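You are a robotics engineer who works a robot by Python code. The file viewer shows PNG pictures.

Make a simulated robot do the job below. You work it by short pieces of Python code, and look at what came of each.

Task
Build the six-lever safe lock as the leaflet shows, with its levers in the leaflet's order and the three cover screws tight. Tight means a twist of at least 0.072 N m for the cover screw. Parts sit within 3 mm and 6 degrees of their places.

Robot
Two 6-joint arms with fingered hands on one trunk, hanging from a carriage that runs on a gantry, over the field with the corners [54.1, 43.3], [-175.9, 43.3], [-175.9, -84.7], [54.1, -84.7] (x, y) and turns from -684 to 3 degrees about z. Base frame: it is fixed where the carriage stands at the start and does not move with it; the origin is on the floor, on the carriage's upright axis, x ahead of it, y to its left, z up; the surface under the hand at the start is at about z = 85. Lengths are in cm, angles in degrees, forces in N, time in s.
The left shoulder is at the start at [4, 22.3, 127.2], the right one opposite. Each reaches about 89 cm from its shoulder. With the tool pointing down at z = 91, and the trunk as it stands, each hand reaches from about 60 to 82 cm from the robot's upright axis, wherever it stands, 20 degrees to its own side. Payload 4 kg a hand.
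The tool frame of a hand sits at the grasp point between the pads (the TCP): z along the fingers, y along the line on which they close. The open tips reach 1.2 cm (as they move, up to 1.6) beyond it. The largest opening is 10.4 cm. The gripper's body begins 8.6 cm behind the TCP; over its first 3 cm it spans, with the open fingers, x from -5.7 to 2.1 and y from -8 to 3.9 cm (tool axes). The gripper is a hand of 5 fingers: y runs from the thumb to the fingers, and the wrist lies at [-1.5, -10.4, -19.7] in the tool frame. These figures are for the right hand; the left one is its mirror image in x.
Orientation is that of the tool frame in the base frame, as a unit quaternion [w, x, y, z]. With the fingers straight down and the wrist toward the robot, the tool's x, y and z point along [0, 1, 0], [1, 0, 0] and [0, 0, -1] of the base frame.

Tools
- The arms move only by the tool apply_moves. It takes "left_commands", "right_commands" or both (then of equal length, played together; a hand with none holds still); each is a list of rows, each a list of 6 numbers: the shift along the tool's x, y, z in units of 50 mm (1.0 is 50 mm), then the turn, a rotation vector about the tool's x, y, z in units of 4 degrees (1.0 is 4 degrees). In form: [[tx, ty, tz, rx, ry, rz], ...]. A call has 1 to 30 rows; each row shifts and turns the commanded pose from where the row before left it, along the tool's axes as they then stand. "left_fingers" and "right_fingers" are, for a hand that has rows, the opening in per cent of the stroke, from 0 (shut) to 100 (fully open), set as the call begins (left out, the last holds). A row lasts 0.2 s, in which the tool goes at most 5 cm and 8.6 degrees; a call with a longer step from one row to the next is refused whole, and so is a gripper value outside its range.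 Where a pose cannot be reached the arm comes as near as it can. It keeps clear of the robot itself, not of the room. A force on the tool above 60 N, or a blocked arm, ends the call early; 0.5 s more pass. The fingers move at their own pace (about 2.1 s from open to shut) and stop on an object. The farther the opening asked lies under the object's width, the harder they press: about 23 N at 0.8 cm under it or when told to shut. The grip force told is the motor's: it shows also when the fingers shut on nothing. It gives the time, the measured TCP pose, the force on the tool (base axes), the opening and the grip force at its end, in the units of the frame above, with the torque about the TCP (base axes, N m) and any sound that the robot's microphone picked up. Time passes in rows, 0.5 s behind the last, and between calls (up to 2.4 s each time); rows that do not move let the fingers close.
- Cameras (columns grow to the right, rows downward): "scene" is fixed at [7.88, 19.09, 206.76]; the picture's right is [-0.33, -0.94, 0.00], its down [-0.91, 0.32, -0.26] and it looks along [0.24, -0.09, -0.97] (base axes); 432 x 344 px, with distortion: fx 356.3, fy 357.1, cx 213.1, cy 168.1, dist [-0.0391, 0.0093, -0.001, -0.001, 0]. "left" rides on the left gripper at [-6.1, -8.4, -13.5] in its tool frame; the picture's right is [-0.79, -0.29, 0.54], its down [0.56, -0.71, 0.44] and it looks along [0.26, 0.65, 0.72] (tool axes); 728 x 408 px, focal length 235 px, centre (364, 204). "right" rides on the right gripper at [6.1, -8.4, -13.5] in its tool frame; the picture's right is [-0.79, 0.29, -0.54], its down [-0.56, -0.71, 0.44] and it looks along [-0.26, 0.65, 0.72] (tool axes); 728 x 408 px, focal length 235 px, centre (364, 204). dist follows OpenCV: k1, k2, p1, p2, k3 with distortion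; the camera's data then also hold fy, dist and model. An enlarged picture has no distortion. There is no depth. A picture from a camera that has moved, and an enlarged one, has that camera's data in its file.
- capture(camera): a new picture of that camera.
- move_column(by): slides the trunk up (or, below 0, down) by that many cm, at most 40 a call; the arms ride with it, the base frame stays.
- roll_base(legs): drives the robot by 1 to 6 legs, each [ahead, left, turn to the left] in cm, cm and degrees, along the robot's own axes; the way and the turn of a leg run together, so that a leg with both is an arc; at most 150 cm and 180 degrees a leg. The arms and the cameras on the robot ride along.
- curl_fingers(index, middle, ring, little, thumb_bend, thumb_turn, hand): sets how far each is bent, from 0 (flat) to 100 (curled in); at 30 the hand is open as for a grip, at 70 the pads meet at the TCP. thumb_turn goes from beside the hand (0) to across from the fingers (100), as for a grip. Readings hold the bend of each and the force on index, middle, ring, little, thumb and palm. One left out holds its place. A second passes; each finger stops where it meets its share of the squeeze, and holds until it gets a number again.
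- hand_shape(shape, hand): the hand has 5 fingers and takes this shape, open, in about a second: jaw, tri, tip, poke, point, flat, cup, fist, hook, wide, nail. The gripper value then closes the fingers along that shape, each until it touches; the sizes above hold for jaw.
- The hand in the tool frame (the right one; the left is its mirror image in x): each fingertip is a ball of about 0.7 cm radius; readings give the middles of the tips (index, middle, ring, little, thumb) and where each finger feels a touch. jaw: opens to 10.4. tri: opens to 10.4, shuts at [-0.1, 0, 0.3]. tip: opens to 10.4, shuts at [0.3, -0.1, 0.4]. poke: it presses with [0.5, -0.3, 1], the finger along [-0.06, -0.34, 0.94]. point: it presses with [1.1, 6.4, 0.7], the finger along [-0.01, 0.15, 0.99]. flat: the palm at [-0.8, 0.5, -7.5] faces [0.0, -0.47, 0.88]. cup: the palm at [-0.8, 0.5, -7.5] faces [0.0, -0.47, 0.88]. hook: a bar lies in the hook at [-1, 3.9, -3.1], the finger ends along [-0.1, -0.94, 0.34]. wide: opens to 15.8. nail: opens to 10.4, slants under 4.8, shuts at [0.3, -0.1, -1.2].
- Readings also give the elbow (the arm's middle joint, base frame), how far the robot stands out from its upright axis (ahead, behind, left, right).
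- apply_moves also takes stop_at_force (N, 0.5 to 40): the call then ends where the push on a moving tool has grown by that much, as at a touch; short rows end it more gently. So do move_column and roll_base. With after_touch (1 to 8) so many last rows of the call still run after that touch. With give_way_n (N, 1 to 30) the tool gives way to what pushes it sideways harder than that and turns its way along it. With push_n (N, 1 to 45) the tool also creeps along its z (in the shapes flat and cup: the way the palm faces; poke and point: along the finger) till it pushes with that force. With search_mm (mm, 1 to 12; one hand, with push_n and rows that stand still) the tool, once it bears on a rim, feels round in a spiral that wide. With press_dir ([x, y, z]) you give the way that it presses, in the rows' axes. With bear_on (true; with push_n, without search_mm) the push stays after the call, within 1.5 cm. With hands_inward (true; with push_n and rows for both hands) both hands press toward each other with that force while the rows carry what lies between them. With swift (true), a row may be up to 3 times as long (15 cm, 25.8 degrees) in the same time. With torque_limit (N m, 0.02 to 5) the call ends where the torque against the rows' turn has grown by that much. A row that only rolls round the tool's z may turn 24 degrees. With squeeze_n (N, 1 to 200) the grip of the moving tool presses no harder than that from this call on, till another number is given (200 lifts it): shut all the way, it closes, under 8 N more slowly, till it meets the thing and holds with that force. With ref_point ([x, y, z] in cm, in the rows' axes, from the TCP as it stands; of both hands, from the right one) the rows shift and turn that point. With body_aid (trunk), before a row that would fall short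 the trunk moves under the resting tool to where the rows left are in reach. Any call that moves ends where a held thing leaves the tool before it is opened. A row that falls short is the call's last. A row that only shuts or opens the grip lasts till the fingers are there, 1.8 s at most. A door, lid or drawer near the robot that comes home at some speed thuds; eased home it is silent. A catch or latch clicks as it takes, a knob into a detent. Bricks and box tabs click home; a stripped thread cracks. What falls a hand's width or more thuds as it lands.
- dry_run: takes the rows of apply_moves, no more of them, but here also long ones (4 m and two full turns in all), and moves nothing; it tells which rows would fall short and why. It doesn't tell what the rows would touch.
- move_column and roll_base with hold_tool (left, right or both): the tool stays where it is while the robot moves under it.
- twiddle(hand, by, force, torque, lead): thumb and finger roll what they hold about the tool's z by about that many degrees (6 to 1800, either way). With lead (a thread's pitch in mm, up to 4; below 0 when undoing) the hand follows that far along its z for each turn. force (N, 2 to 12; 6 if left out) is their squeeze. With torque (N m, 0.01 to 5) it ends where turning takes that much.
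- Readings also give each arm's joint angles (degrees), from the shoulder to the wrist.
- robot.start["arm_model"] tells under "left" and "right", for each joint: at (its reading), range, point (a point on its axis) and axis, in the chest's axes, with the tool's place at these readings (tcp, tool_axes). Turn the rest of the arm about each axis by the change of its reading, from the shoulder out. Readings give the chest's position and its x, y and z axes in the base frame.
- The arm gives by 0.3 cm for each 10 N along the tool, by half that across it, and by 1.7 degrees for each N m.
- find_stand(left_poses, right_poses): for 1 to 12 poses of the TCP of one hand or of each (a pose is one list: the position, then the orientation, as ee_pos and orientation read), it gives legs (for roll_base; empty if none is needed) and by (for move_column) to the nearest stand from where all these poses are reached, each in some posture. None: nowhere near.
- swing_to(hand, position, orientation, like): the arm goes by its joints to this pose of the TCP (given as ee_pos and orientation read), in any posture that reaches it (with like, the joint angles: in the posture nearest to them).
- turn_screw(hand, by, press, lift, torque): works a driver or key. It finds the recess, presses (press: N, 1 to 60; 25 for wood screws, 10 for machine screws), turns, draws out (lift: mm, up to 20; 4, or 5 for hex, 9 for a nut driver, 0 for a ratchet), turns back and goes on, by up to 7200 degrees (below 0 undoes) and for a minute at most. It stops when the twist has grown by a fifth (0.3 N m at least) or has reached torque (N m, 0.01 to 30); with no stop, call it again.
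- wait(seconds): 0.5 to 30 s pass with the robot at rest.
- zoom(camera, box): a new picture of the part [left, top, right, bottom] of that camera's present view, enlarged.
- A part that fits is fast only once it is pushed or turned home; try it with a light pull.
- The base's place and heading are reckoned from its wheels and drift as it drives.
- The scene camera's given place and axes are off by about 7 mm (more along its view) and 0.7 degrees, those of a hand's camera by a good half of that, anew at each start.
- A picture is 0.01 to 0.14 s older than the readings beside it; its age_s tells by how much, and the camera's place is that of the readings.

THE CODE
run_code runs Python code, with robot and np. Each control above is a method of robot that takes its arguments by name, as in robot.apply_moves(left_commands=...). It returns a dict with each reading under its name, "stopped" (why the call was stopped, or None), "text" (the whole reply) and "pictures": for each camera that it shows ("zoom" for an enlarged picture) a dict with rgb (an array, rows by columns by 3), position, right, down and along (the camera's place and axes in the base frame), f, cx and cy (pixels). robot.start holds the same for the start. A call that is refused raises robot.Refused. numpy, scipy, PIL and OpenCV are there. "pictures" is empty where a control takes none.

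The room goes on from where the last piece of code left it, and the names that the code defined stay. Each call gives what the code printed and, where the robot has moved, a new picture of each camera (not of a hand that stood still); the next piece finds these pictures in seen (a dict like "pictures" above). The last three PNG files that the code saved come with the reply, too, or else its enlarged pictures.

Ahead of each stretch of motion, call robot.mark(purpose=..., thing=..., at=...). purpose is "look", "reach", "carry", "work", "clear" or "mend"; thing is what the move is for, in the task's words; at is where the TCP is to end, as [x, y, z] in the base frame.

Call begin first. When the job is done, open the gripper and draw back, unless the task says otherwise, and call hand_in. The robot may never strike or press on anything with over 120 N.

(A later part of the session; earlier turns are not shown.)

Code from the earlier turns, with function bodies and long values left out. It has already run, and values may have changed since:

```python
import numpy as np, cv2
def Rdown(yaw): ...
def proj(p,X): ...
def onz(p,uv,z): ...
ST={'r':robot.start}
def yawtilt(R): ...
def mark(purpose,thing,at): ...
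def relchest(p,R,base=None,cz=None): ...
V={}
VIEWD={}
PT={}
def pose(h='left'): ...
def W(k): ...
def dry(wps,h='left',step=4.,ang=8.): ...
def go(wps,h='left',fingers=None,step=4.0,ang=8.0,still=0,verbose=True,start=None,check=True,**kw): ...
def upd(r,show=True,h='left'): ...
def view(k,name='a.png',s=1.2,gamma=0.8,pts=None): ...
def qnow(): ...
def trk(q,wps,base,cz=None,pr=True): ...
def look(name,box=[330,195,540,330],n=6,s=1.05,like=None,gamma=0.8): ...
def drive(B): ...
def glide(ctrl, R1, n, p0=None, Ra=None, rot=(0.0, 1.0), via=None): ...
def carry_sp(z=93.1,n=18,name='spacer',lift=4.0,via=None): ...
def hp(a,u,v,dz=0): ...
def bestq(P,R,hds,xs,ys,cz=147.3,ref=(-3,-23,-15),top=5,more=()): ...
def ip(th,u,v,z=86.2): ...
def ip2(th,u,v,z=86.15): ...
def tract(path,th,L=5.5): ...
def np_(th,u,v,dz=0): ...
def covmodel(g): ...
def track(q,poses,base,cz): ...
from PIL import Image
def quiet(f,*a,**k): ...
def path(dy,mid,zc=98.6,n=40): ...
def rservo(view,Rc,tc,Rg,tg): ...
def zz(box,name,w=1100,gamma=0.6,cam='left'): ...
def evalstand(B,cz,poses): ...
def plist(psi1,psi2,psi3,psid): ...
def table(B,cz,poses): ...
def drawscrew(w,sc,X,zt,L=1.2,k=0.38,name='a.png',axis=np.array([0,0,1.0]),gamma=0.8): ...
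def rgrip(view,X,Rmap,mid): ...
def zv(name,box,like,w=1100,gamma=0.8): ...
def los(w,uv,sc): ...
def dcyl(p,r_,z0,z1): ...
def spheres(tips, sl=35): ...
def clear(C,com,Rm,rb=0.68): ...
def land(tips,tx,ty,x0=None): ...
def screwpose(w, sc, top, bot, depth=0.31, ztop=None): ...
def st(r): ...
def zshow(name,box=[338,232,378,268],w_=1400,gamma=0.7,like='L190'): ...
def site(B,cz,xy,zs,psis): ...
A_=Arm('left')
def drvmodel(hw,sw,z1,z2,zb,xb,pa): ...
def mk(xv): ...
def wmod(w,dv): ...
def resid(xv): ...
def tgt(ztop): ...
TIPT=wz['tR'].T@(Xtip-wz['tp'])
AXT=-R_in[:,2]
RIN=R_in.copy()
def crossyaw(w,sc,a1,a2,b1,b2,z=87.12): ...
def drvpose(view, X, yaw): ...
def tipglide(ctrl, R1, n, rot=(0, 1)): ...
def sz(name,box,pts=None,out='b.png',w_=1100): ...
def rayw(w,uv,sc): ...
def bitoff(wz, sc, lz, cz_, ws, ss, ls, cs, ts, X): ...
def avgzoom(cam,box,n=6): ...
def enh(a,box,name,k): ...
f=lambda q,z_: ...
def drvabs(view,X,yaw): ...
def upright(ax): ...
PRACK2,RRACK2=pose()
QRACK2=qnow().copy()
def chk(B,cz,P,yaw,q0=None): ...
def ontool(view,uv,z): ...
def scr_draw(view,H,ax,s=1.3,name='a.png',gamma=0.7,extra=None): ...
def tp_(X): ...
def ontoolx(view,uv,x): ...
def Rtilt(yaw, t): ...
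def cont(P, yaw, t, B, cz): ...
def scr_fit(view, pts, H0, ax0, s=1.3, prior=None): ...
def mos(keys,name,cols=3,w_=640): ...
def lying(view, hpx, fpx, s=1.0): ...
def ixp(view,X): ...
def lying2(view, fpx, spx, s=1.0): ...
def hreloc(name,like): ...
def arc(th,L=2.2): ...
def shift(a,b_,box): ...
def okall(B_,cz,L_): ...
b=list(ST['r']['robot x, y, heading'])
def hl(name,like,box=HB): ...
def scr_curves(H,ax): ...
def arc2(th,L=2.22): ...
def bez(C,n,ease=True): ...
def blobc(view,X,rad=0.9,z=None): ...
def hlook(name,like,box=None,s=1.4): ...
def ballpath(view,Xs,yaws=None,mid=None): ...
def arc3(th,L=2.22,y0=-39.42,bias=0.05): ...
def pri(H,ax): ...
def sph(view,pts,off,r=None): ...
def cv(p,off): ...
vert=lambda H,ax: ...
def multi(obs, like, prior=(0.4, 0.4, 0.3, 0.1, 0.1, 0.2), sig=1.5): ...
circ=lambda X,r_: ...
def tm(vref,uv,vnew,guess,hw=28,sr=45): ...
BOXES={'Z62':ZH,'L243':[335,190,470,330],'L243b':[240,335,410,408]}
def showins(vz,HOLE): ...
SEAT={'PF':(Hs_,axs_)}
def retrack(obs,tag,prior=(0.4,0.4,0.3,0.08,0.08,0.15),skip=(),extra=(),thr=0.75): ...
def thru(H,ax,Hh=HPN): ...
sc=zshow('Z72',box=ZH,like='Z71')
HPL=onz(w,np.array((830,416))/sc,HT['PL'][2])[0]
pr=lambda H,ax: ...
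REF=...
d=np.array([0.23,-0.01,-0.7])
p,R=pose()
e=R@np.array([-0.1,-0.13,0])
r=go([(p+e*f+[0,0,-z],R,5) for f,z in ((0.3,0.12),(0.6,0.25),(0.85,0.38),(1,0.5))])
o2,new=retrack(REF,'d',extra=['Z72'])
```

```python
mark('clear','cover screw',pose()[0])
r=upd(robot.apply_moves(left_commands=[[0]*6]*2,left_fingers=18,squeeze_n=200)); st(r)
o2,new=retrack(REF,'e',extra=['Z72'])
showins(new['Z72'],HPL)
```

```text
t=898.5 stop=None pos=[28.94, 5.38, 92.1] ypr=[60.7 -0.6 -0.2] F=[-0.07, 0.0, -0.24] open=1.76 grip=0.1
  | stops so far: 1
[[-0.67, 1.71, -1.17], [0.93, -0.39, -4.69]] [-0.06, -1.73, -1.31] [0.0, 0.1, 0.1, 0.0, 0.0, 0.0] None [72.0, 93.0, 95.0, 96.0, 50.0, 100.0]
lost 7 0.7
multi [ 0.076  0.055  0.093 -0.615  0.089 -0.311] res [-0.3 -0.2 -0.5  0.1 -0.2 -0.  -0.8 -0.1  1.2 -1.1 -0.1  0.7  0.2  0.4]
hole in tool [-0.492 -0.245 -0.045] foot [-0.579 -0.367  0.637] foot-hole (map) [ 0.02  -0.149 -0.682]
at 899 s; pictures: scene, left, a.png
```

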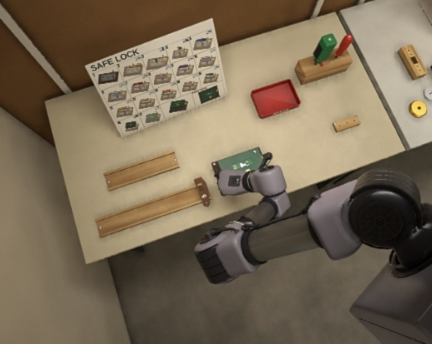

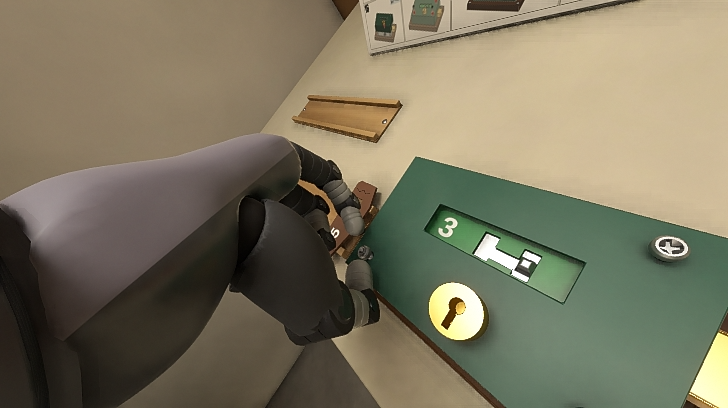

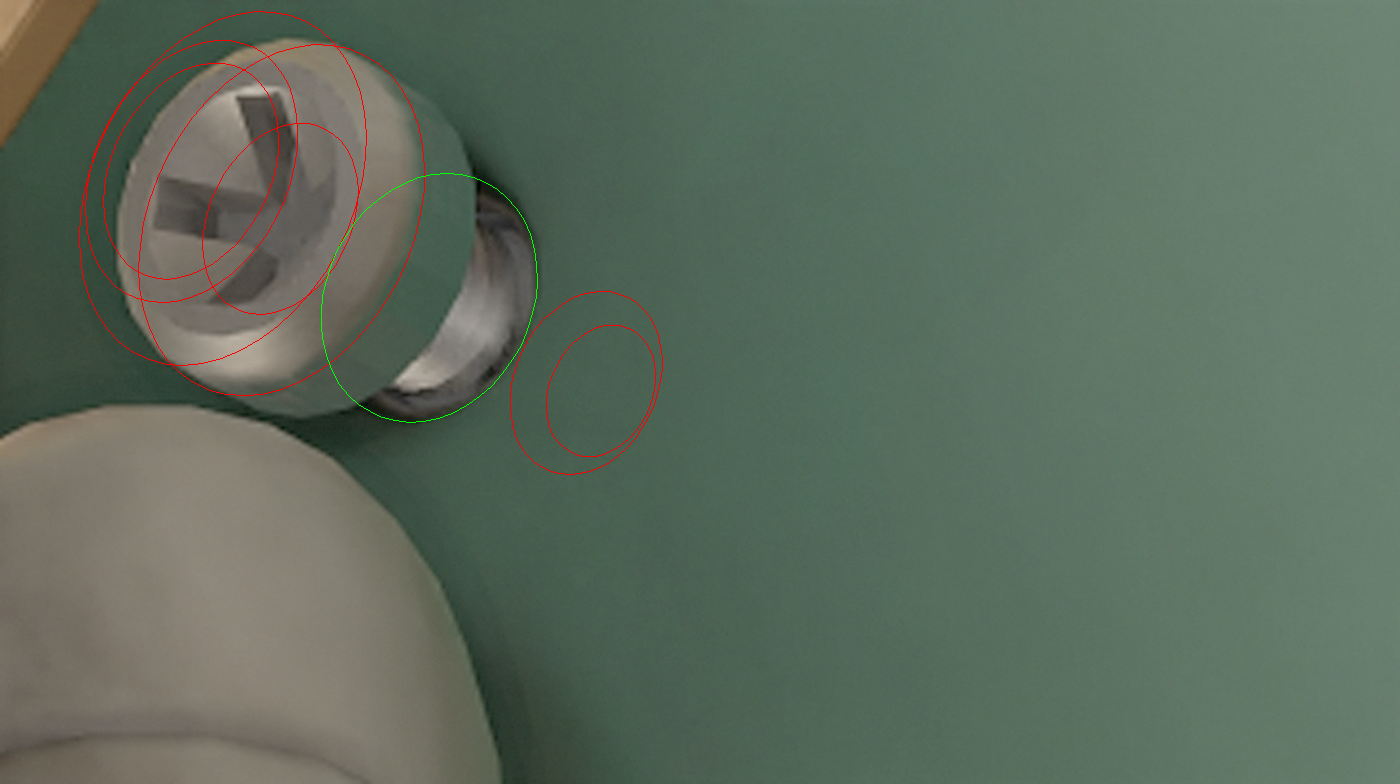

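```python
pts={0:[(155,228),(160,175),(195,110),(240,88),(285,90),(325,125),(335,180),(320,245),(265,295),(210,303)],2:[(117,240),(130,165),(205,68),(290,38),(135,325)],3:[(474,185),(474,240),(445,320),(380,395),(305,418),(440,110)]}
def thru(H,ax,Hh=HPL):
    X=H+ax*(Hh[2]-0.2-H[2])/ax[2]; return list((X-Hh)[:2]*150)
Hs_,axs_=scr_fit('Z72_e',pts,HPL+[0,0,0.9],np.array([0,0,-1.]),s=sc,prior=thru); print((Hs_-HPL).round(2),axs_.round(3)); SEAT['PL']=(Hs_,axs_)
print(PRACK2,QRACK2,TIPT,AXT,yawtilt(RIN), PT['rkhG'])
def ck(B,cz_,P,y,q0):
    q=chk(B,cz_,P,y,np.array(q0,float)); return '--' if q is None else 'm%d[%s]'%(A_.margin(q),' '.join('%d'%v for v in q))
for B in (b,[-13,-8,-64.4],[-9.82,-10.04,-64.7]):
  for cz_ in (157,162):
    print(B,cz_,'rack',ck(B,cz_,PRACK2,-0.6,QRACK2),ck(B,cz_,PRACK2+[0,0,8],-0.6,QRACK2))
    for y in (20,40,60,75):
        print('   ',y,[n+':'+ck(B,cz_,[*(SEAT[n][0][:2]),109.5],y,[-45,20,110,-20,-80,120]) for n in ('PF','PN','PL')])
```

```text
rms 1.3 in tool [-0.5  -0.25 -0.95] [0.01 0.   1.  ]
[-0.   -0.01  0.9 ] [-0.001  0.005 -1.   ]
[ 59.936 -39.162 101.889] [ 27.1  14.1  40.2 -25.6 -49.2  74.6] [ 0.459 -0.043 15.632] [0.034 0.003 0.999] [-1.019  1.936 -0.228] [ 59.772 -39.365  92.39 ]
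[-15.8, -13.39, -64.4] 157 rack m34[31 20 36 -17 -49 65] m46[27 23 58 -10 -66 59]
    20 ['PF:m6[-59 52 128 -5 -81 129]', 'PN:m11[-54 24 131 -21 -84 107]', 'PL:--']
    40 ['PF:m16[-48 44 127 1 -97 133]', 'PN:m13[-45 21 130 -17 -100 117]', 'PL:--']
    60 ['PF:m5[-40 43 125 12 -109 147]', 'PN:m0[-38 22 129 -8 -115 132]', 'PL:--']
    75 ['PF:m0[-36 46 124 25 -114 162]', 'PN:--', 'PL:--']
[-15.8, -13.39, -64.4] 162 rack -- m44[29 21 46 -14 -56 62]
    20 ['PF:m16[-49 35 117 -12 -76 114]', 'PN:m15[-50 18 121 -25 -77 105]', 'PL:--']
    40 ['PF:m23[-41 32 116 -7 -91 123]', 'PN:m22[-43 16 120 -21 -92 116]', 'PL:--']
    60 ['PF:m10[-34 31 114 1 -104 137]', 'PN:m8[-36 17 119 -13 -106 130]', 'PL:m4[-61 37 123 0 -90 152]']
    75 ['PF:m3[-30 33 113 11 -111 150]', 'PN:--', 'PL:m4[-59 42 123 14 -95 167]']
[-13, -8, -64.4] 157 rack m24[38 14 26 -25 -47 71] m39[32 16 53 -17 -66 61]
    20 ['PF:m16[-41 25 127 -17 -91 101]', 'PN:m13[-42 4 130 -33 -86 89]', 'PL:--']
    40 ['PF:m9[-32 22 124 -15 -105 111]', 'PN:m12[-34 3 127 -33 -102 101]', 'PL:m4[-61 24 133 -18 -92 127]']
    60 ['PF:--', 'PN:--', 'PL:m8[-54 27 134 -6 -106 142]']
    75 ['PF:--', 'PN:--', 'PL:m1[-52 33 134 9 -113 161]']
[-13, -8, -64.4] 162 rack -- m37[34 15 39 -21 -56 66]
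    20 ['PF:m26[-38 20 117 -21 -82 100]', 'PN:m23[-41 3 120 -34 -79 93]', 'PL:m3[-62 20 122 -28 -69 115]']
    40 ['PF:m17[-31 17 115 -19 -97 111]', 'PN:m20[-34 2 118 -33 -94 106]', 'PL:m10[-55 18 123 -21 -85 123]']
    60 ['PF:m4[-24 18 112 -12 -110 126]', 'PN:m6[-28 4 115 -26 -108 121]', 'PL:m15[-50 20 123 -11 -99 137]']
    75 ['PF:--', 'PN:--', 'PL:m6[-46 24 123 0 -108 152]']
[-9.82, -10.04, -64.7] 157 rack m37[26 14 48 -21 -57 68] m39[24 16 66 -16 -72 62]
    20 ['PF:m13[-46 20 130 -22 -88 101]', 'PN:m11[-48 -1 132 -38 -81 88]', 'PL:--']
    40 ['PF:m11[-38 17 128 -20 -103 111]', 'PN:m14[-40 -2 129 -38 -97 100]', 'PL:m0[-66 16 134 -24 -86 124]']
    60 ['PF:--', 'PN:m1[-33 0 127 -32 -113 116]', 'PL:m6[-59 19 135 -13 -102 139]']
    75 ['PF:--', 'PN:--', 'PL:m3[-56 26 136 0 -111 157]']
[-9.82, -10.04, -64.7] 162 rack m25[32 13 27 -29 -43 77] m38[25 15 56 -19 -63 65]
    20 ['PF:m21[-44 15 120 -25 -80 101]', 'PN:m19[-46 -1 122 -39 -74 94]', 'PL:--']
    40 ['PF:m19[-36 13 118 -22 -95 112]', 'PN:m20[-39 -2 120 -37 -90 106]', 'PL:m5[-60 12 123 -27 -80 123]']
    60 ['PF:m5[-30 15 116 -15 -109 127]', 'PN:m9[-33 0 118 -31 -105 121]', 'PL:m10[-55 14 124 -16 -95 137]']
    75 ['PF:--', 'PN:--', 'PL:m9[-51 18 125 -5 -105 151]']
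at 899 s; pictures: none, as the robot has not moved
```

```python
def mg(B,cz_,P,y,q0):
    p1,R1=relchest(np.array(P,float),Rdown(y),B,cz_); q,e=A_.ik(p1,R1,np.array(q0,float),it=60)
    return (A_.margin(q),q) if e<0.05 else (-1,q)
res=[]
for bx in (-17,-14,-11):
  for by in (-9,-6,-3,0):
    for hd in (-64.4,-58,-52):
      for cz_ in (159,161.5):
        B=[bx,by,hd]
        m0,q=mg(B,cz_,PRACK2,-0.6,QRACK2)
        if m0<0 or q[2]<25: continue
        ms=[mg(B,cz_,[*(SEAT[n][0][:2]),109.5],y,[-45,20,110,-20,-80,120])[0] for n,y in (('PF',30),('PN',30),('PL',48))]
        res.append((min(ms+[m0]),B,cz_,round(q[2]),np.round([m0]+ms).tolist()))
for x in sorted(res,key=lambda t:-t[0])[:12]: print(x)
r=ST['r']; print(r['right_ee_pos'],r['right_elbow'],r['stands out'],r['trunk travel left (down, up)'])
```

```text
(7.4531302011410006, [-11, -9, -64.4], 159, 32, [30.0, 20.0, 18.0, 7.0])
[-27.45, -66.95, 121.58] [-41.06, -35.95, 122.32] [50.4, 25.4, 54.1, 40.8] [-72.2, 7.8]
at 899 s; pictures: none, as the robot has not moved
```

```python
res=[]
for bx in (-16,-14,-12,-10):
  for by in (-8,-6,-4,-2):
    for hd in (-64.4,-60):
        B=[bx,by,hd]
        m0,q=mg(B,154.85,PRACK2,-0.6,QRACK2)
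        if m0<0: continue
        ms=[max(mg(B,162,[*(SEAT[n][0][:2]),109.5],y,[-45,20,110,-20,-80,120])[0] for y in ys) for n,ys in (('PF',(25,)),('PN',(25,)),('PL',(35,45)))]
        res.append((round(min(ms+[m0])),B,round(q[2]),np.round([m0]+ms).tolist()))
for x in sorted(res,key=lambda t:-t[0])[:14]: print(x)
```

```text
(17, [-12, -8, -60], 31, [29.0, 28.0, 21.0, 17.0])
(17, [-12, -4, -64.4], 19, [17.0, 26.0, 20.0, 19.0])
(16, [-14, -6, -64.4], 19, [17.0, 27.0, 26.0, 16.0])
(16, [-10, -8, -60], 39, [32.0, 27.0, 16.0, 16.0])
(15, [-12, -6, -64.4], 32, [30.0, 27.0, 22.0, 15.0])
(15, [-12, -6, -60], 17, [15.0, 29.0, 18.0, 20.0])
(15, [-10, -6, -64.4], 40, [35.0, 27.0, 17.0, 15.0])
(15, [-10, -4, -64.4], 32, [30.0, 27.0, 15.0, 18.0])
(14, [-14, -8, -60], 16, [14.0, 29.0, 25.0, 17.0])
(14, [-10, -6, -60], 30, [28.0, 29.0, 14.0, 19.0])
(13, [-10, -2, -64.4], 18, [16.0, 26.0, 13.0, 22.0])
(12, [-16, -8, -64.4], 16, [14.0, 29.0, 25.0, 12.0])
(12, [-14, -8, -64.4], 32, [30.0, 27.0, 24.0, 12.0])
(12, [-10, -4, -60], 16, [14.0, 26.0, 12.0, 22.0])
at 899 s; pictures: none, as the robot has not moved
```

```python
ks=[k for k in V if 'tp' in V[k] and V[k]['tp'] is not None and V[k]['tp'][0]>55 and V[k]['tp'][2]>98 and k[0] in 'LZ']
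for k in ks:
    w=W(k); print(k,V[k]['tp'].round(2),w['tp'].round(2),yawtilt(w['tR']).round(1),V[k]['rgb'].shape,V[k]['stand'])
print({k:PT[k].round(2).tolist() for k in PT if k.startswith('rk')}, PT['green_h'])
print(yawtilt(RRACK2))
mos(ks[-9:],'a.png',cols=3,w_=520)
```

```text
L193 [ 59.5  -36.6  111.99] [ 59.5  -36.6  111.99] [ 0.   0.2 -0. ] (952, 1040, 3) 25
L194 [ 60.14 -39.1  103.46] [ 59.81 -39.02 103.47] [ 0.  -0.2  0.3] (1112, 1120, 3) 25
L195 [ 60.09 -39.26 100.21] [ 59.76 -39.18 100.22] [ 0.1 -0.4  0.2] (1112, 1120, 3) 25
L196 [ 60.17 -39.03 100.5 ] [ 59.98 -39.05 100.65] [ 0.2 -0.9  0.8] (1112, 1120, 3) 25
L197 [ 59.66 -39.51 101.61] [ 59.33 -39.43 101.63] [18.3  0.7 -0.4] (1112, 1120, 3) 25
L198 [ 59.67 -39.5  101.62] [ 59.35 -39.42 101.63] [18.2  0.7 -0.4] (1112, 1120, 3) 25
L199 [ 59.9  -39.61 101.69] [ 59.57 -39.53 101.7 ] [16.3 -0.5  0.6] (1112, 1120, 3) 25
L200 [ 59.92 -39.6  101.67] [ 59.59 -39.52 101.68] [16.3 -0.5  0.5] (1112, 1120, 3) 25
L201 [ 59.87 -39.76 109.18] [ 59.72 -39.61 109.16] [16.6 -0.5  0.6] (960, 960, 3) 25
Z16 [ 59.87 -39.76 109.18] [ 59.72 -39.61 109.16] [16.6 -0.5  0.6] (408, 728, 3) 25
Z17 [ 59.87 -39.76 109.18] [ 59.72 -39.61 109.16] [16.6 -0.5  0.6] (408, 728, 3) 25
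Z34 [ 60.04 -39.55 108.66] [ 59.89 -39.4  108.64] [-0.6  0.3 -2.3] (408, 728, 3) 25
{'rktNL': [56.4, -34.19, 92.39], 'rktFL': [63.37, -34.24, 92.39], 'rktNR': [56.29, -53.07, 92.39], 'rktFR': [63.25, -53.12, 92.39], 'rkbNL': [56.4, -34.19, 85.45], 'rkbNR': [56.29, -53.07, 85.45], 'rkbFL': [63.37, -34.24, 85.45], 'rkhG': [59.77, -39.36, 92.39], 'rkhR': [59.79, -47.88, 92.39], 'rkscr': [51.65, -35.71, 87.12], 'rkred': [59.74, -48.14, 105.01]} [35.297 10.314 85.792]
[-0.592 -1.174 -1.699]
at 899 s; pictures: a.png
```

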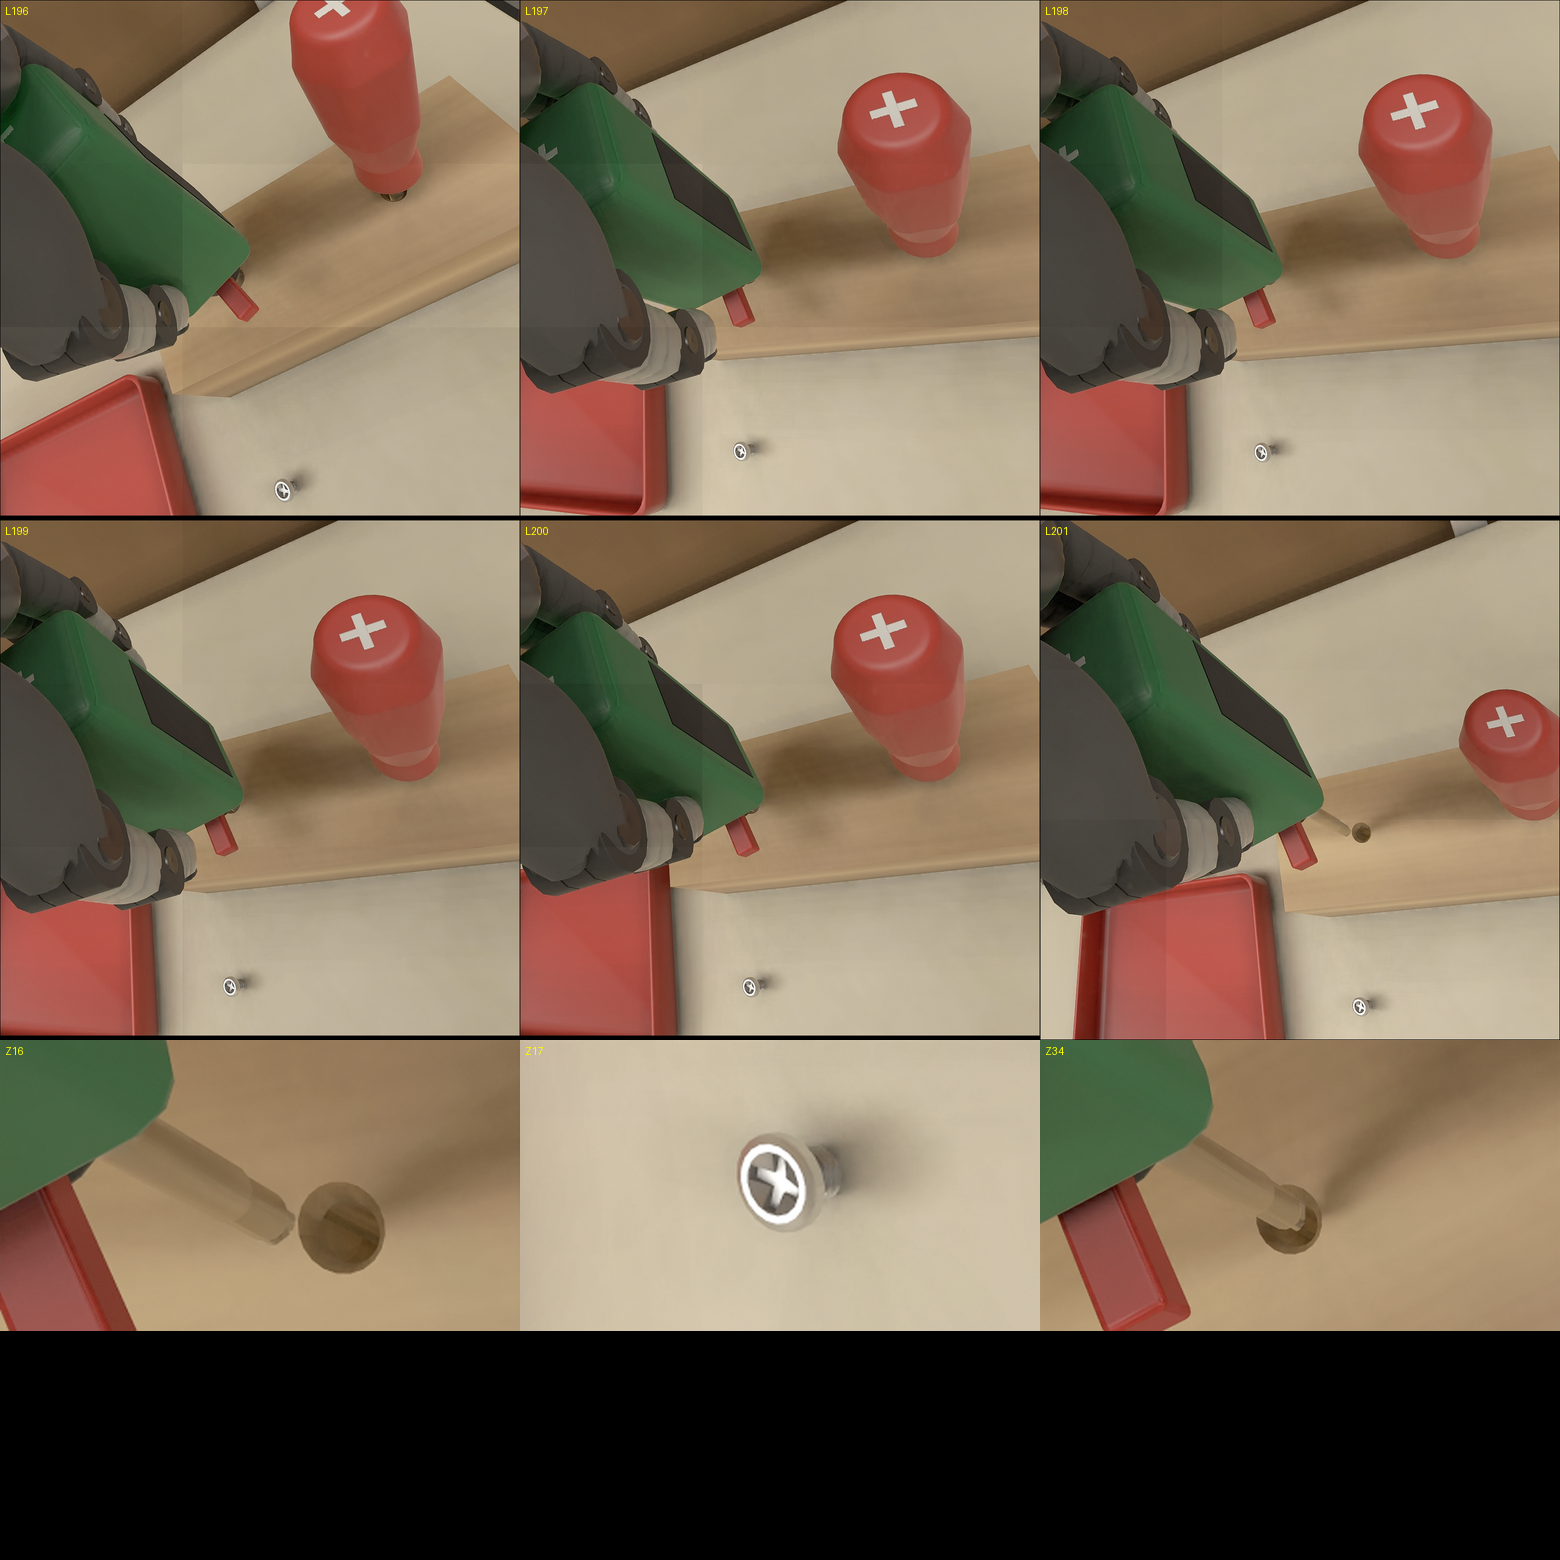

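```python
E=[-12,-6,-64.4]
dB=np.array([E[0]-b[0],E[1]-b[1],0])
GR=np.array([59.62,-39.5,101.7])
P1=GR+[0,0.2,10.0]-dB; R1=Rdown(0); p,R=pose()
w1=[(p+[0,0,1.2],R,5),(p+[0.1,-0.1,3.2],R,5)]
wps=glide([p+[2,-3,12],P1+[-12,14,2],P1],R1,20,p0=w1[-1][0],Ra=R,rot=(0.05,0.9))
wps=w1+wps[1:]
for P,R_,_ in wps: print(P.round(0),end=' ')
trk(qnow(),wps,b); print(dry(wps)['text'][:60])
```

```text
[29.  6. 93.] [29.  5. 95.] [30.  5. 97.] [30.  4. 98.] [30.  3. 99.] [ 31.   1. 100.] [ 32.  -1. 102.] [ 34.  -4. 103.] [ 35.  -8. 105.] [ 37. -12. 106.] [ 39. -16. 108.] [ 41. -21. 109.] [ 43. -26. 110.] [ 45. -30. 111.] [ 47. -34. 111.] [ 49. -37. 112.] [ 51. -40. 112.] [ 53. -43. 112.] [ 54. -45. 112.] [ 55. -46. 112.] [ 56. -47. 112.] q [ 35.  15.  58. -19. -73.  60.] margin 14 J2min 15 err 0.00 ymax 20 maxstep 7
every row is in reach
left fingertips at the last pose, as n
at 899 s; pictures: scene
```

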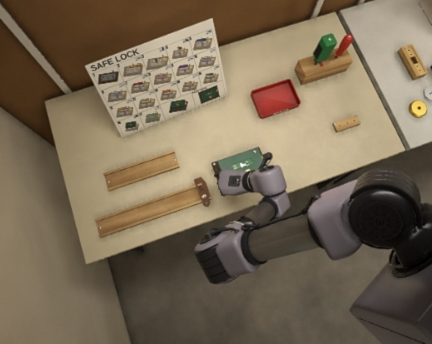

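```python
mark('reach','electric screwdriver',GR)
r=go(wps,fingers=100); 
r=upd(robot.hand_shape(shape='tri',hand='left')); st(r)
r=drive(E); b=list(r['robot x, y, heading'])
BOXES['L249']=[300,130,580,400]
look('L249',box=BOXES['L249'],n=4,s=1.0,gamma=0.7)
w=W('L249'); print(w['tp'],{k:(proj(w,[PT[k]])[0]).round(0).tolist() for k in PT if k.startswith('rk')})
```

```text
t=903.8 stop=None pos=[55.72, -46.49, 112.14] ypr=[ 0.2  0.1 -0.2] F=[-0.3, 0.2, 1.0] open=10.19 grip=0.2
  | stops so far: 1
t=904.7 stop=None pos=[55.73, -46.52, 112.14] ypr=[ 0.2  0.  -0.2] F=[-0.3, 0.7, 0.4] open=10.12 grip=0.1
  | stops so far: 1
[[-1.07, 5.66, 0.35], [1.03, 5.28, 0.47]] [0.01, -5.89, 0.15] [0.0, 0.0, 0.0, 0.1, 0.0, 0.1] None [31.0, 34.0, 95.0, 96.0, 29.0, 98.0]
t=905.9 stop=None pos=[59.67, -39.34, 112.08] ypr=[ 0.2  0.  -0.2] F=[-0.5, 0.2, 1.2] open=9.82 grip=0.0
  | stops so far: 1
base [-11.68, -6.61, -64.8]
[ 59.754 -39.278 112.168] {'rktNL': [494.0, 849.0], 'rktFL': [409.0, 640.0], 'rktNR': [1109.0, 565.0], 'rktFR': [915.0, 365.0], 'rkbNL': [561.0, 852.0], 'rkbNR': [1084.0, 616.0], 'rkbFL': [479.0, 669.0], 'rkhG': [584.0, 672.0], 'rkhR': [832.0, 544.0], 'rkscr': [660.0, 994.0], 'rkred': [785.0, 387.0]}
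at 906 s; pictures: scene, right, left, a.png
```

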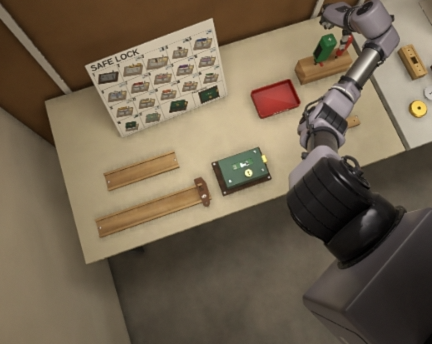

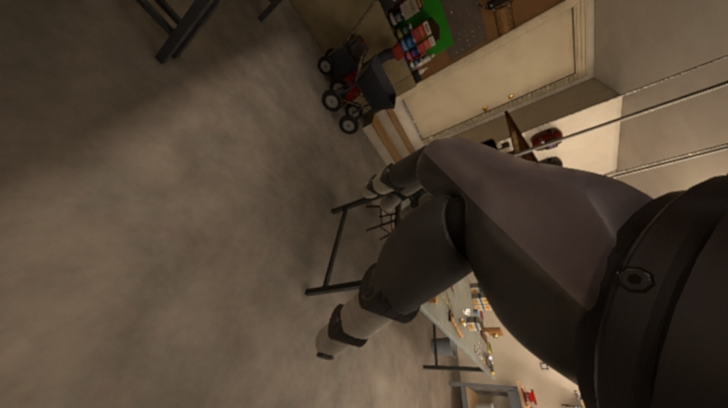

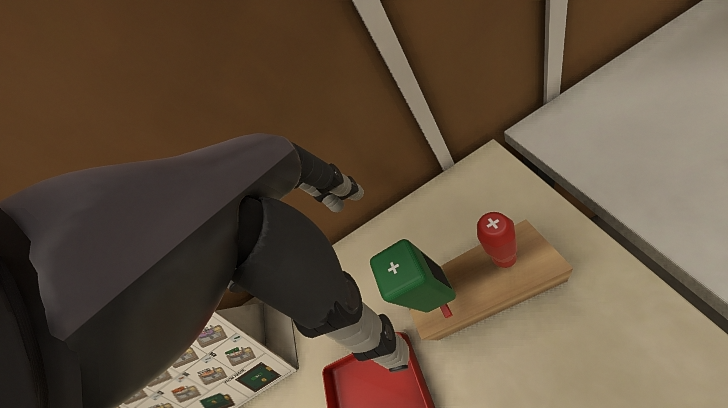

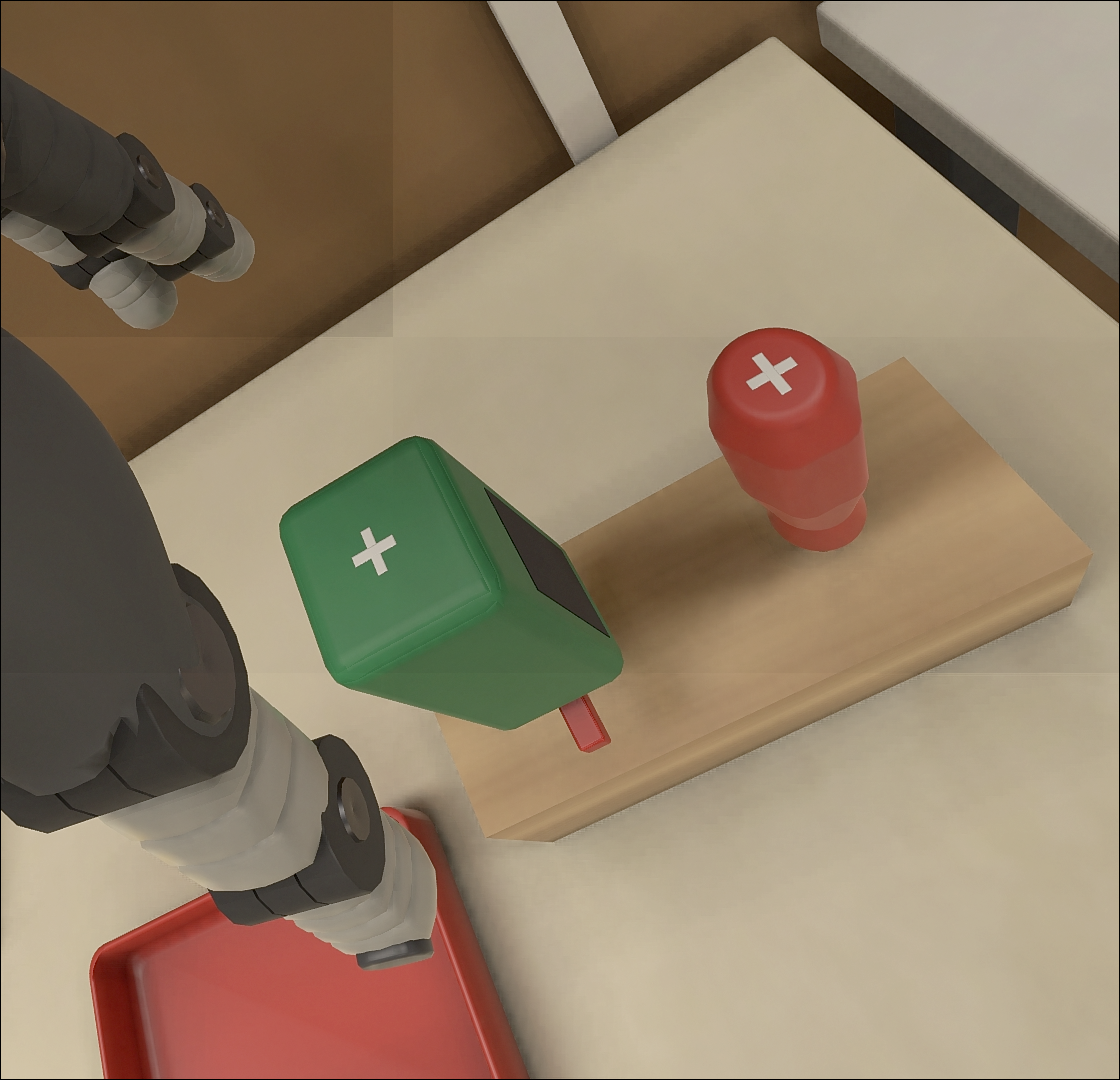

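```python
VIEWD.setdefault('L249',np.zeros(6))
ob=[('L249',PT[k],np.array(v,float)) for k,v in {'rktNL':(486,836),'rktNR':(1092,553),'rktFR':(904,356),'rkbNL':(553,842),'rkbNR':(1071,604),'rkred':(772,373)}.items()]
multi(ob,'L249',prior=(1,1,0.2,0.3,0.3,0.8),sig=2)
w=W('L249'); print(w['tp'],yawtilt(w['tR']))
for z in (106.5,107,107.5):
    c=onz(w,np.array((374,551.)),z)[0]; arms=[onz(w,np.array(v,float),z)[0] for v in ((365,529),(383,574),(353,563),(395,541))]
    d1=arms[0]-arms[1]; d2=arms[3]-arms[2]
    print(z,c.round(2),np.degrees(np.arctan2(d1[1],d1[0])).round(1),(np.degrees(np.arctan2(d2[1],d2[0]))+90).round(1))
print([onz(w,np.array(v,float),106.8)[0].round(2) for v in ((415,433),(276,519),(333,688),(503,597))])
for k in ('L199','L200'):
    print(k,W(k)['tp'])
view('L194',name='b.png',s=0.8); view('L200',name='a.png',s=0.8)
```

```text
multi [-0.363 -0.009 -0.048 -0.145  0.066 -0.089] res [ 0.4  0.4  1.2 -0.6 -0.2  0.3  0.4 -1.1 -0.9  1.  -0.7  0. ]
[ 59.391 -39.287 112.12 ] [-0.202  0.016 -0.234]
106.5 [ 60.1  -39.13 106.5 ] -0.9 -2.8
107 [ 59.87 -39.29 107.  ] -0.9 -2.8
107.5 [ 59.65 -39.46 107.5 ] -0.9 -2.8
[array([ 61.9 , -41.22, 106.8 ]), array([ 61.9 , -37.27, 106.8 ]), array([ 57.82, -37.22, 106.8 ]), array([ 57.77, -41.34, 106.8 ])]
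L199 [ 59.575 -39.526 101.704]
L200 [ 59.586 -39.519 101.682]
at 906 s; pictures: b.png, a.png
```

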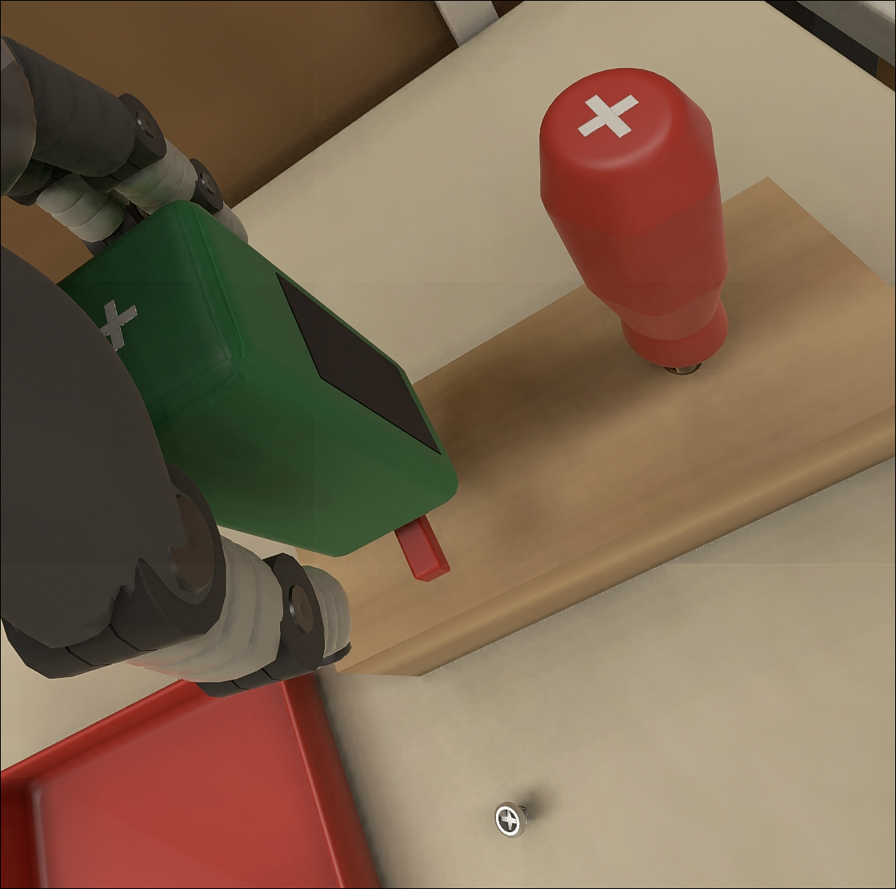

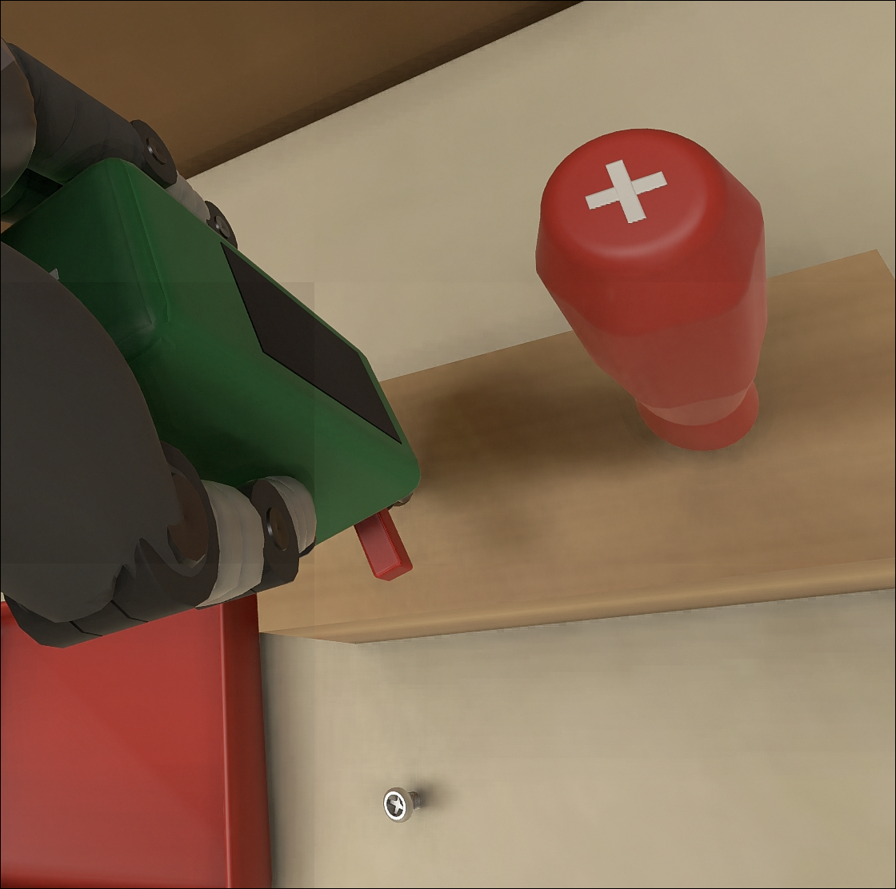

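```python
DAX=np.array([59.78,-39.36,102.0])
P1,R1=rgrip('L249',DAX,Rdown(-1),np.array([-0.3,-0.1,0])); p,R=pose(); print(P1-p)
wps=glide([P1+[0,0,7],P1],R1,8,rot=(0,0.5))
mark('reach','electric screwdriver',P1)
r=go(wps,fingers=66,squeeze_n=200,still=1); st(r)
BOXES['L250']=[300,130,580,408]
look('L250',box=BOXES['L250'],n=4,s=0.9,like='L249',gamma=0.7)
w=W('L250'); print(w['tp'],{k:(proj(w,[PT[k]])[0]*0.9).round(0).tolist() for k in PT if k.startswith('rk')})
```

```text
[  0.506   0.251 -10.119]
t=908.0 stop=None pos=[60.13, -39.07, 102.01] ypr=[-1.  -0.1 -0.1] F=[0.7, 0.3, -0.5] open=7.0 grip=0.1
  | stops so far: 1
[[-0.93, 4.1, 0.41], [1.01, 4.25, 0.42]] [0.05, -4.15, 0.3] [0.1, 0.1, 0.0, 0.0, 0.1, 0.1] None [44.0, 43.0, 95.0, 96.0, 43.0, 99.0]
[ 59.759 -39.163 101.89 ] {'rktNL': [312.0, 759.0], 'rktFL': [233.0, 521.0], 'rktNR': [1052.0, 380.0], 'rktFR': [805.0, 170.0], 'rkbNL': [412.0, 763.0], 'rkbNR': [1010.0, 469.0], 'rkbFL': [332.0, 562.0], 'rkhG': [420.0, 547.0], 'rkhR': [708.0, 381.0], 'rkscr': [515.0, 931.0], 'rkred': [610.0, 68.0]}
at 908 s; pictures: scene, left, a.png
```

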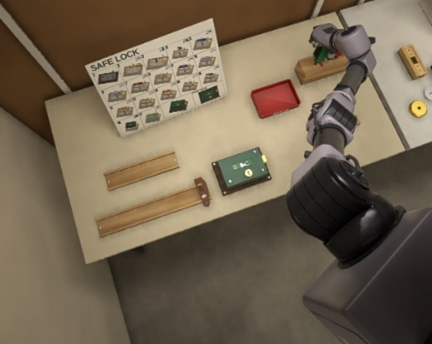

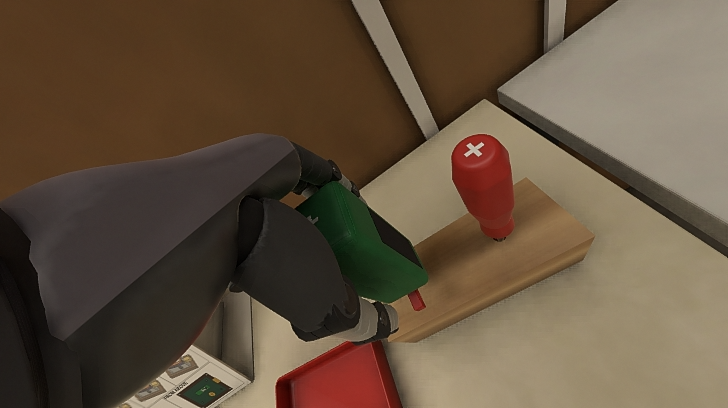

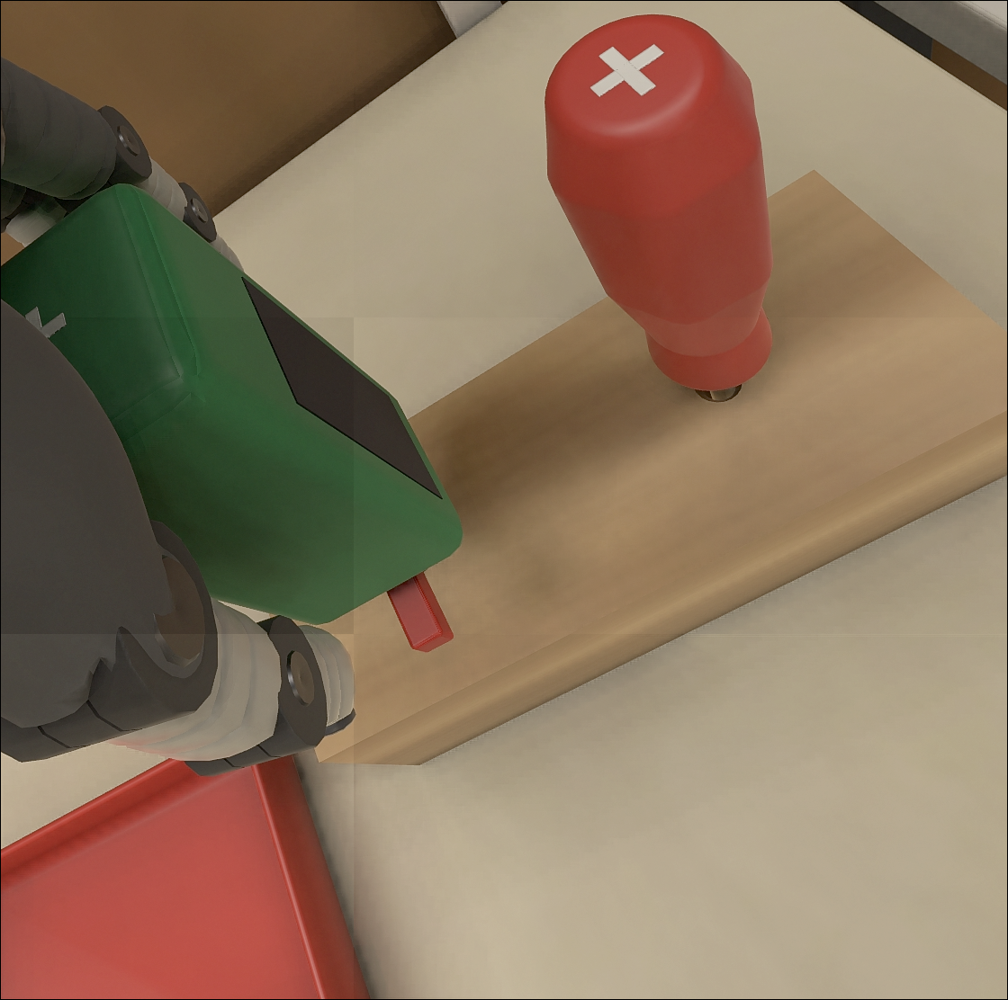

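```python
ob=[('L250',PT[k],np.array(v,float)/0.9) for k,v in {'rktNL':(318,761),'rktFR':(815,170),'rkbNL':(420,765),'rkred':(627,70)}.items()]
multi(ob,'L249',prior=(0.4,0.4,0.2,0.15,0.15,0.3),sig=2)
w=W('L250'); print(w['tp'],'axis in tool',(w['tR'].T@(DAX-w['tp'])).round(2))
r=upd(robot.apply_moves(left_commands=[[0]*6]*5,left_fingers=0,squeeze_n=200)); st(r); print(r['left_wrist_torque'])
look('L251',box=BOXES['L250'],n=4,s=0.9,like='L250',gamma=0.7)
```

```text
multi [-0.235  0.14   0.024 -0.123  0.099 -0.038] res [ 1.4  0.4  0.2  0.6 -1.4 -0.1 -0.3 -0.5]
[ 59.887 -39.014 101.962] axis in tool [-0.35 -0.1  -0.04]
t=910.8 stop=None pos=[60.11, -39.04, 101.98] ypr=[-1.  -0.1 -0.1] F=[0.18, -0.14, -0.02] open=3.25 grip=22.9
  | left_touch: [[-0.78, 1.81, 0.43], [0.96, 1.85, 0.39], -, -, [0.12, -2.41, 0.24]]
  | stops so far: 1
[[-0.73, 2.35, 0.43], [1.0, 2.26, 0.4]] [0.12, -2.78, 0.33] [11.3, 11.0, 0.1, 0.0, 22.2, 0.0] [[-0.78, 1.81, 0.43], [0.96, 1.85, 0.39], None, None, [0.12, -2.41, 0.24]] [58.0, 58.0, 100.0, 100.0, 57.0, 100.0]
[0.03, 0.02, 0.0]
at 911 s; pictures: scene, left, a.png
```

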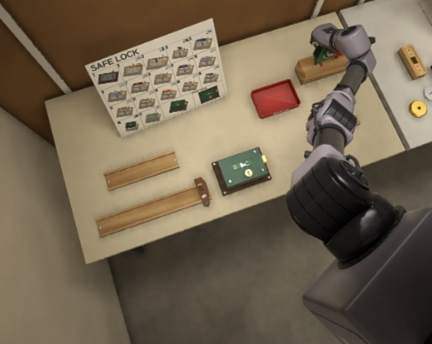

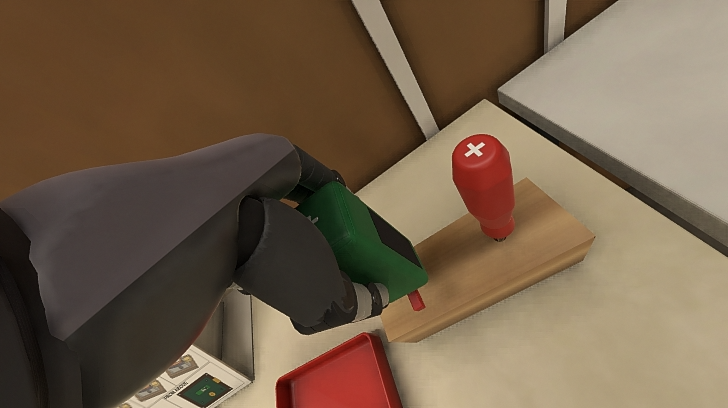

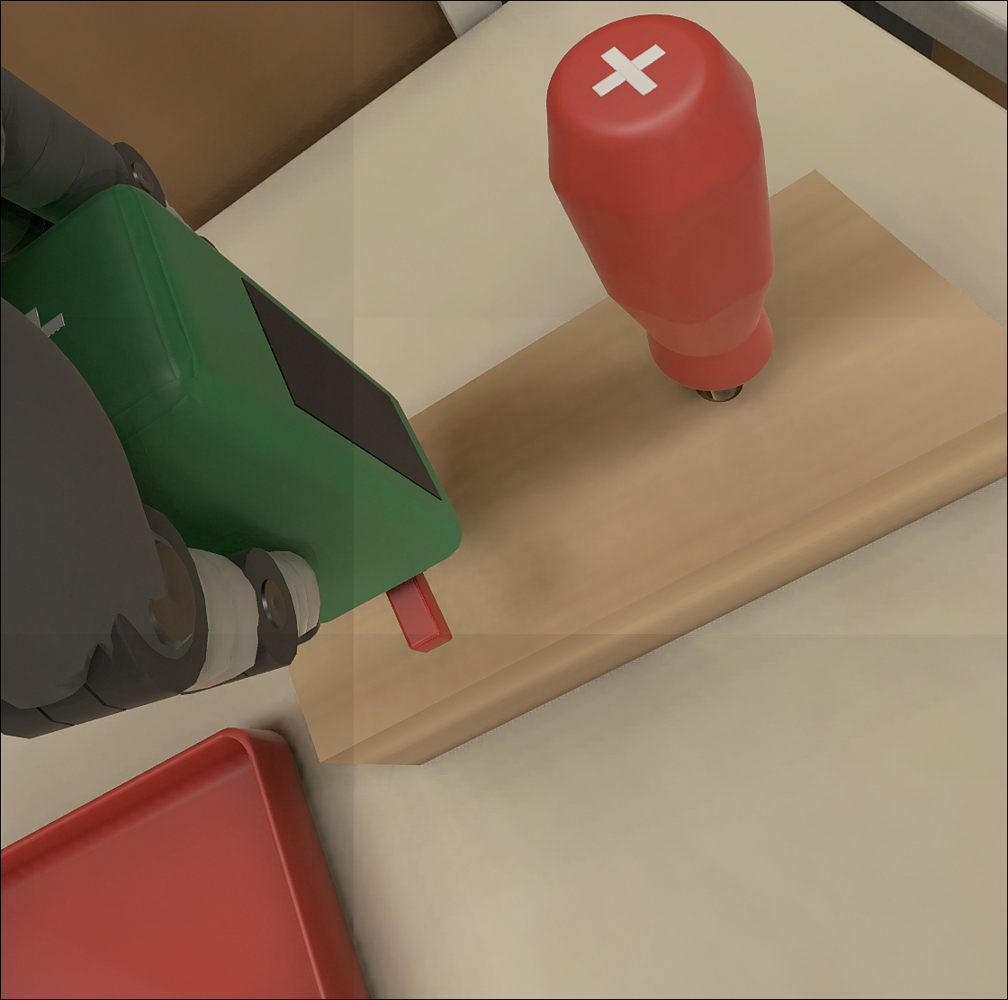

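```python
PRACK3,RRACK3=pose(); QRACK3=qnow(); CZRACK=ST['r']['chest position'][2]; MRACK3=(W('L250')['tp'].copy(),W('L250')['tR'].copy())
mark('carry','electric screwdriver',PRACK3+[0,0,7.5])
r=upd(robot.move_column(by=7.5,stop_at_force=12)); st(r); print(r['chest position'])
look('L252',box=BOXES['L250'],n=4,s=0.9,like='L250',gamma=0.7); Image.open('a.png').save('b.png')
w=W('L252'); print(w['tp'],{k:(proj(w,[PT[k]])[0]*0.9).round(0).tolist() for k in PT if k.startswith('rk')})
ZD=[410,270,466,310]
sc=zshow('Z73',box=ZD,like='L250')
```

```text
t=916.1 stop=None pos=[60.06, -39.04, 109.37] ypr=[-1.  -0.1 -0.1] F=[-0.4, 1.1, -3.8] open=3.14 grip=23.1
  | left_touch: [[-0.9, 1.88, 0.41], [0.99, 1.89, 0.35], -, -, [0.06, -2.29, 0.32]]
  | stops so far: 1
[[-0.73, 2.35, 0.43], [1.0, 2.26, 0.4]] [0.12, -2.78, 0.33] [11.0, 11.9, 0.0, 0.0, 23.1, 0.1] [[-0.9, 1.88, 0.41], [0.99, 1.89, 0.35], None, None, [0.06, -2.29, 0.32]] [58.0, 58.0, 100.0, 100.0, 57.0, 100.0]
[-11.78, -5.9, 162.15]
[ 59.9   -38.785 109.451] {'rktNL': [432.0, 762.0], 'rktFL': [349.0, 563.0], 'rktNR': [1026.0, 471.0], 'rktFR': [831.0, 286.0], 'rkbNL': [498.0, 764.0], 'rkbNR': [996.0, 526.0], 'rkbFL': [418.0, 592.0], 'rkhG': [516.0, 589.0], 'rkhR': [754.0, 459.0], 'rkscr': [595.0, 901.0], 'rkred': [711.0, 285.0]}
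at 916 s; pictures: scene, right, left, b.png, a.png
```

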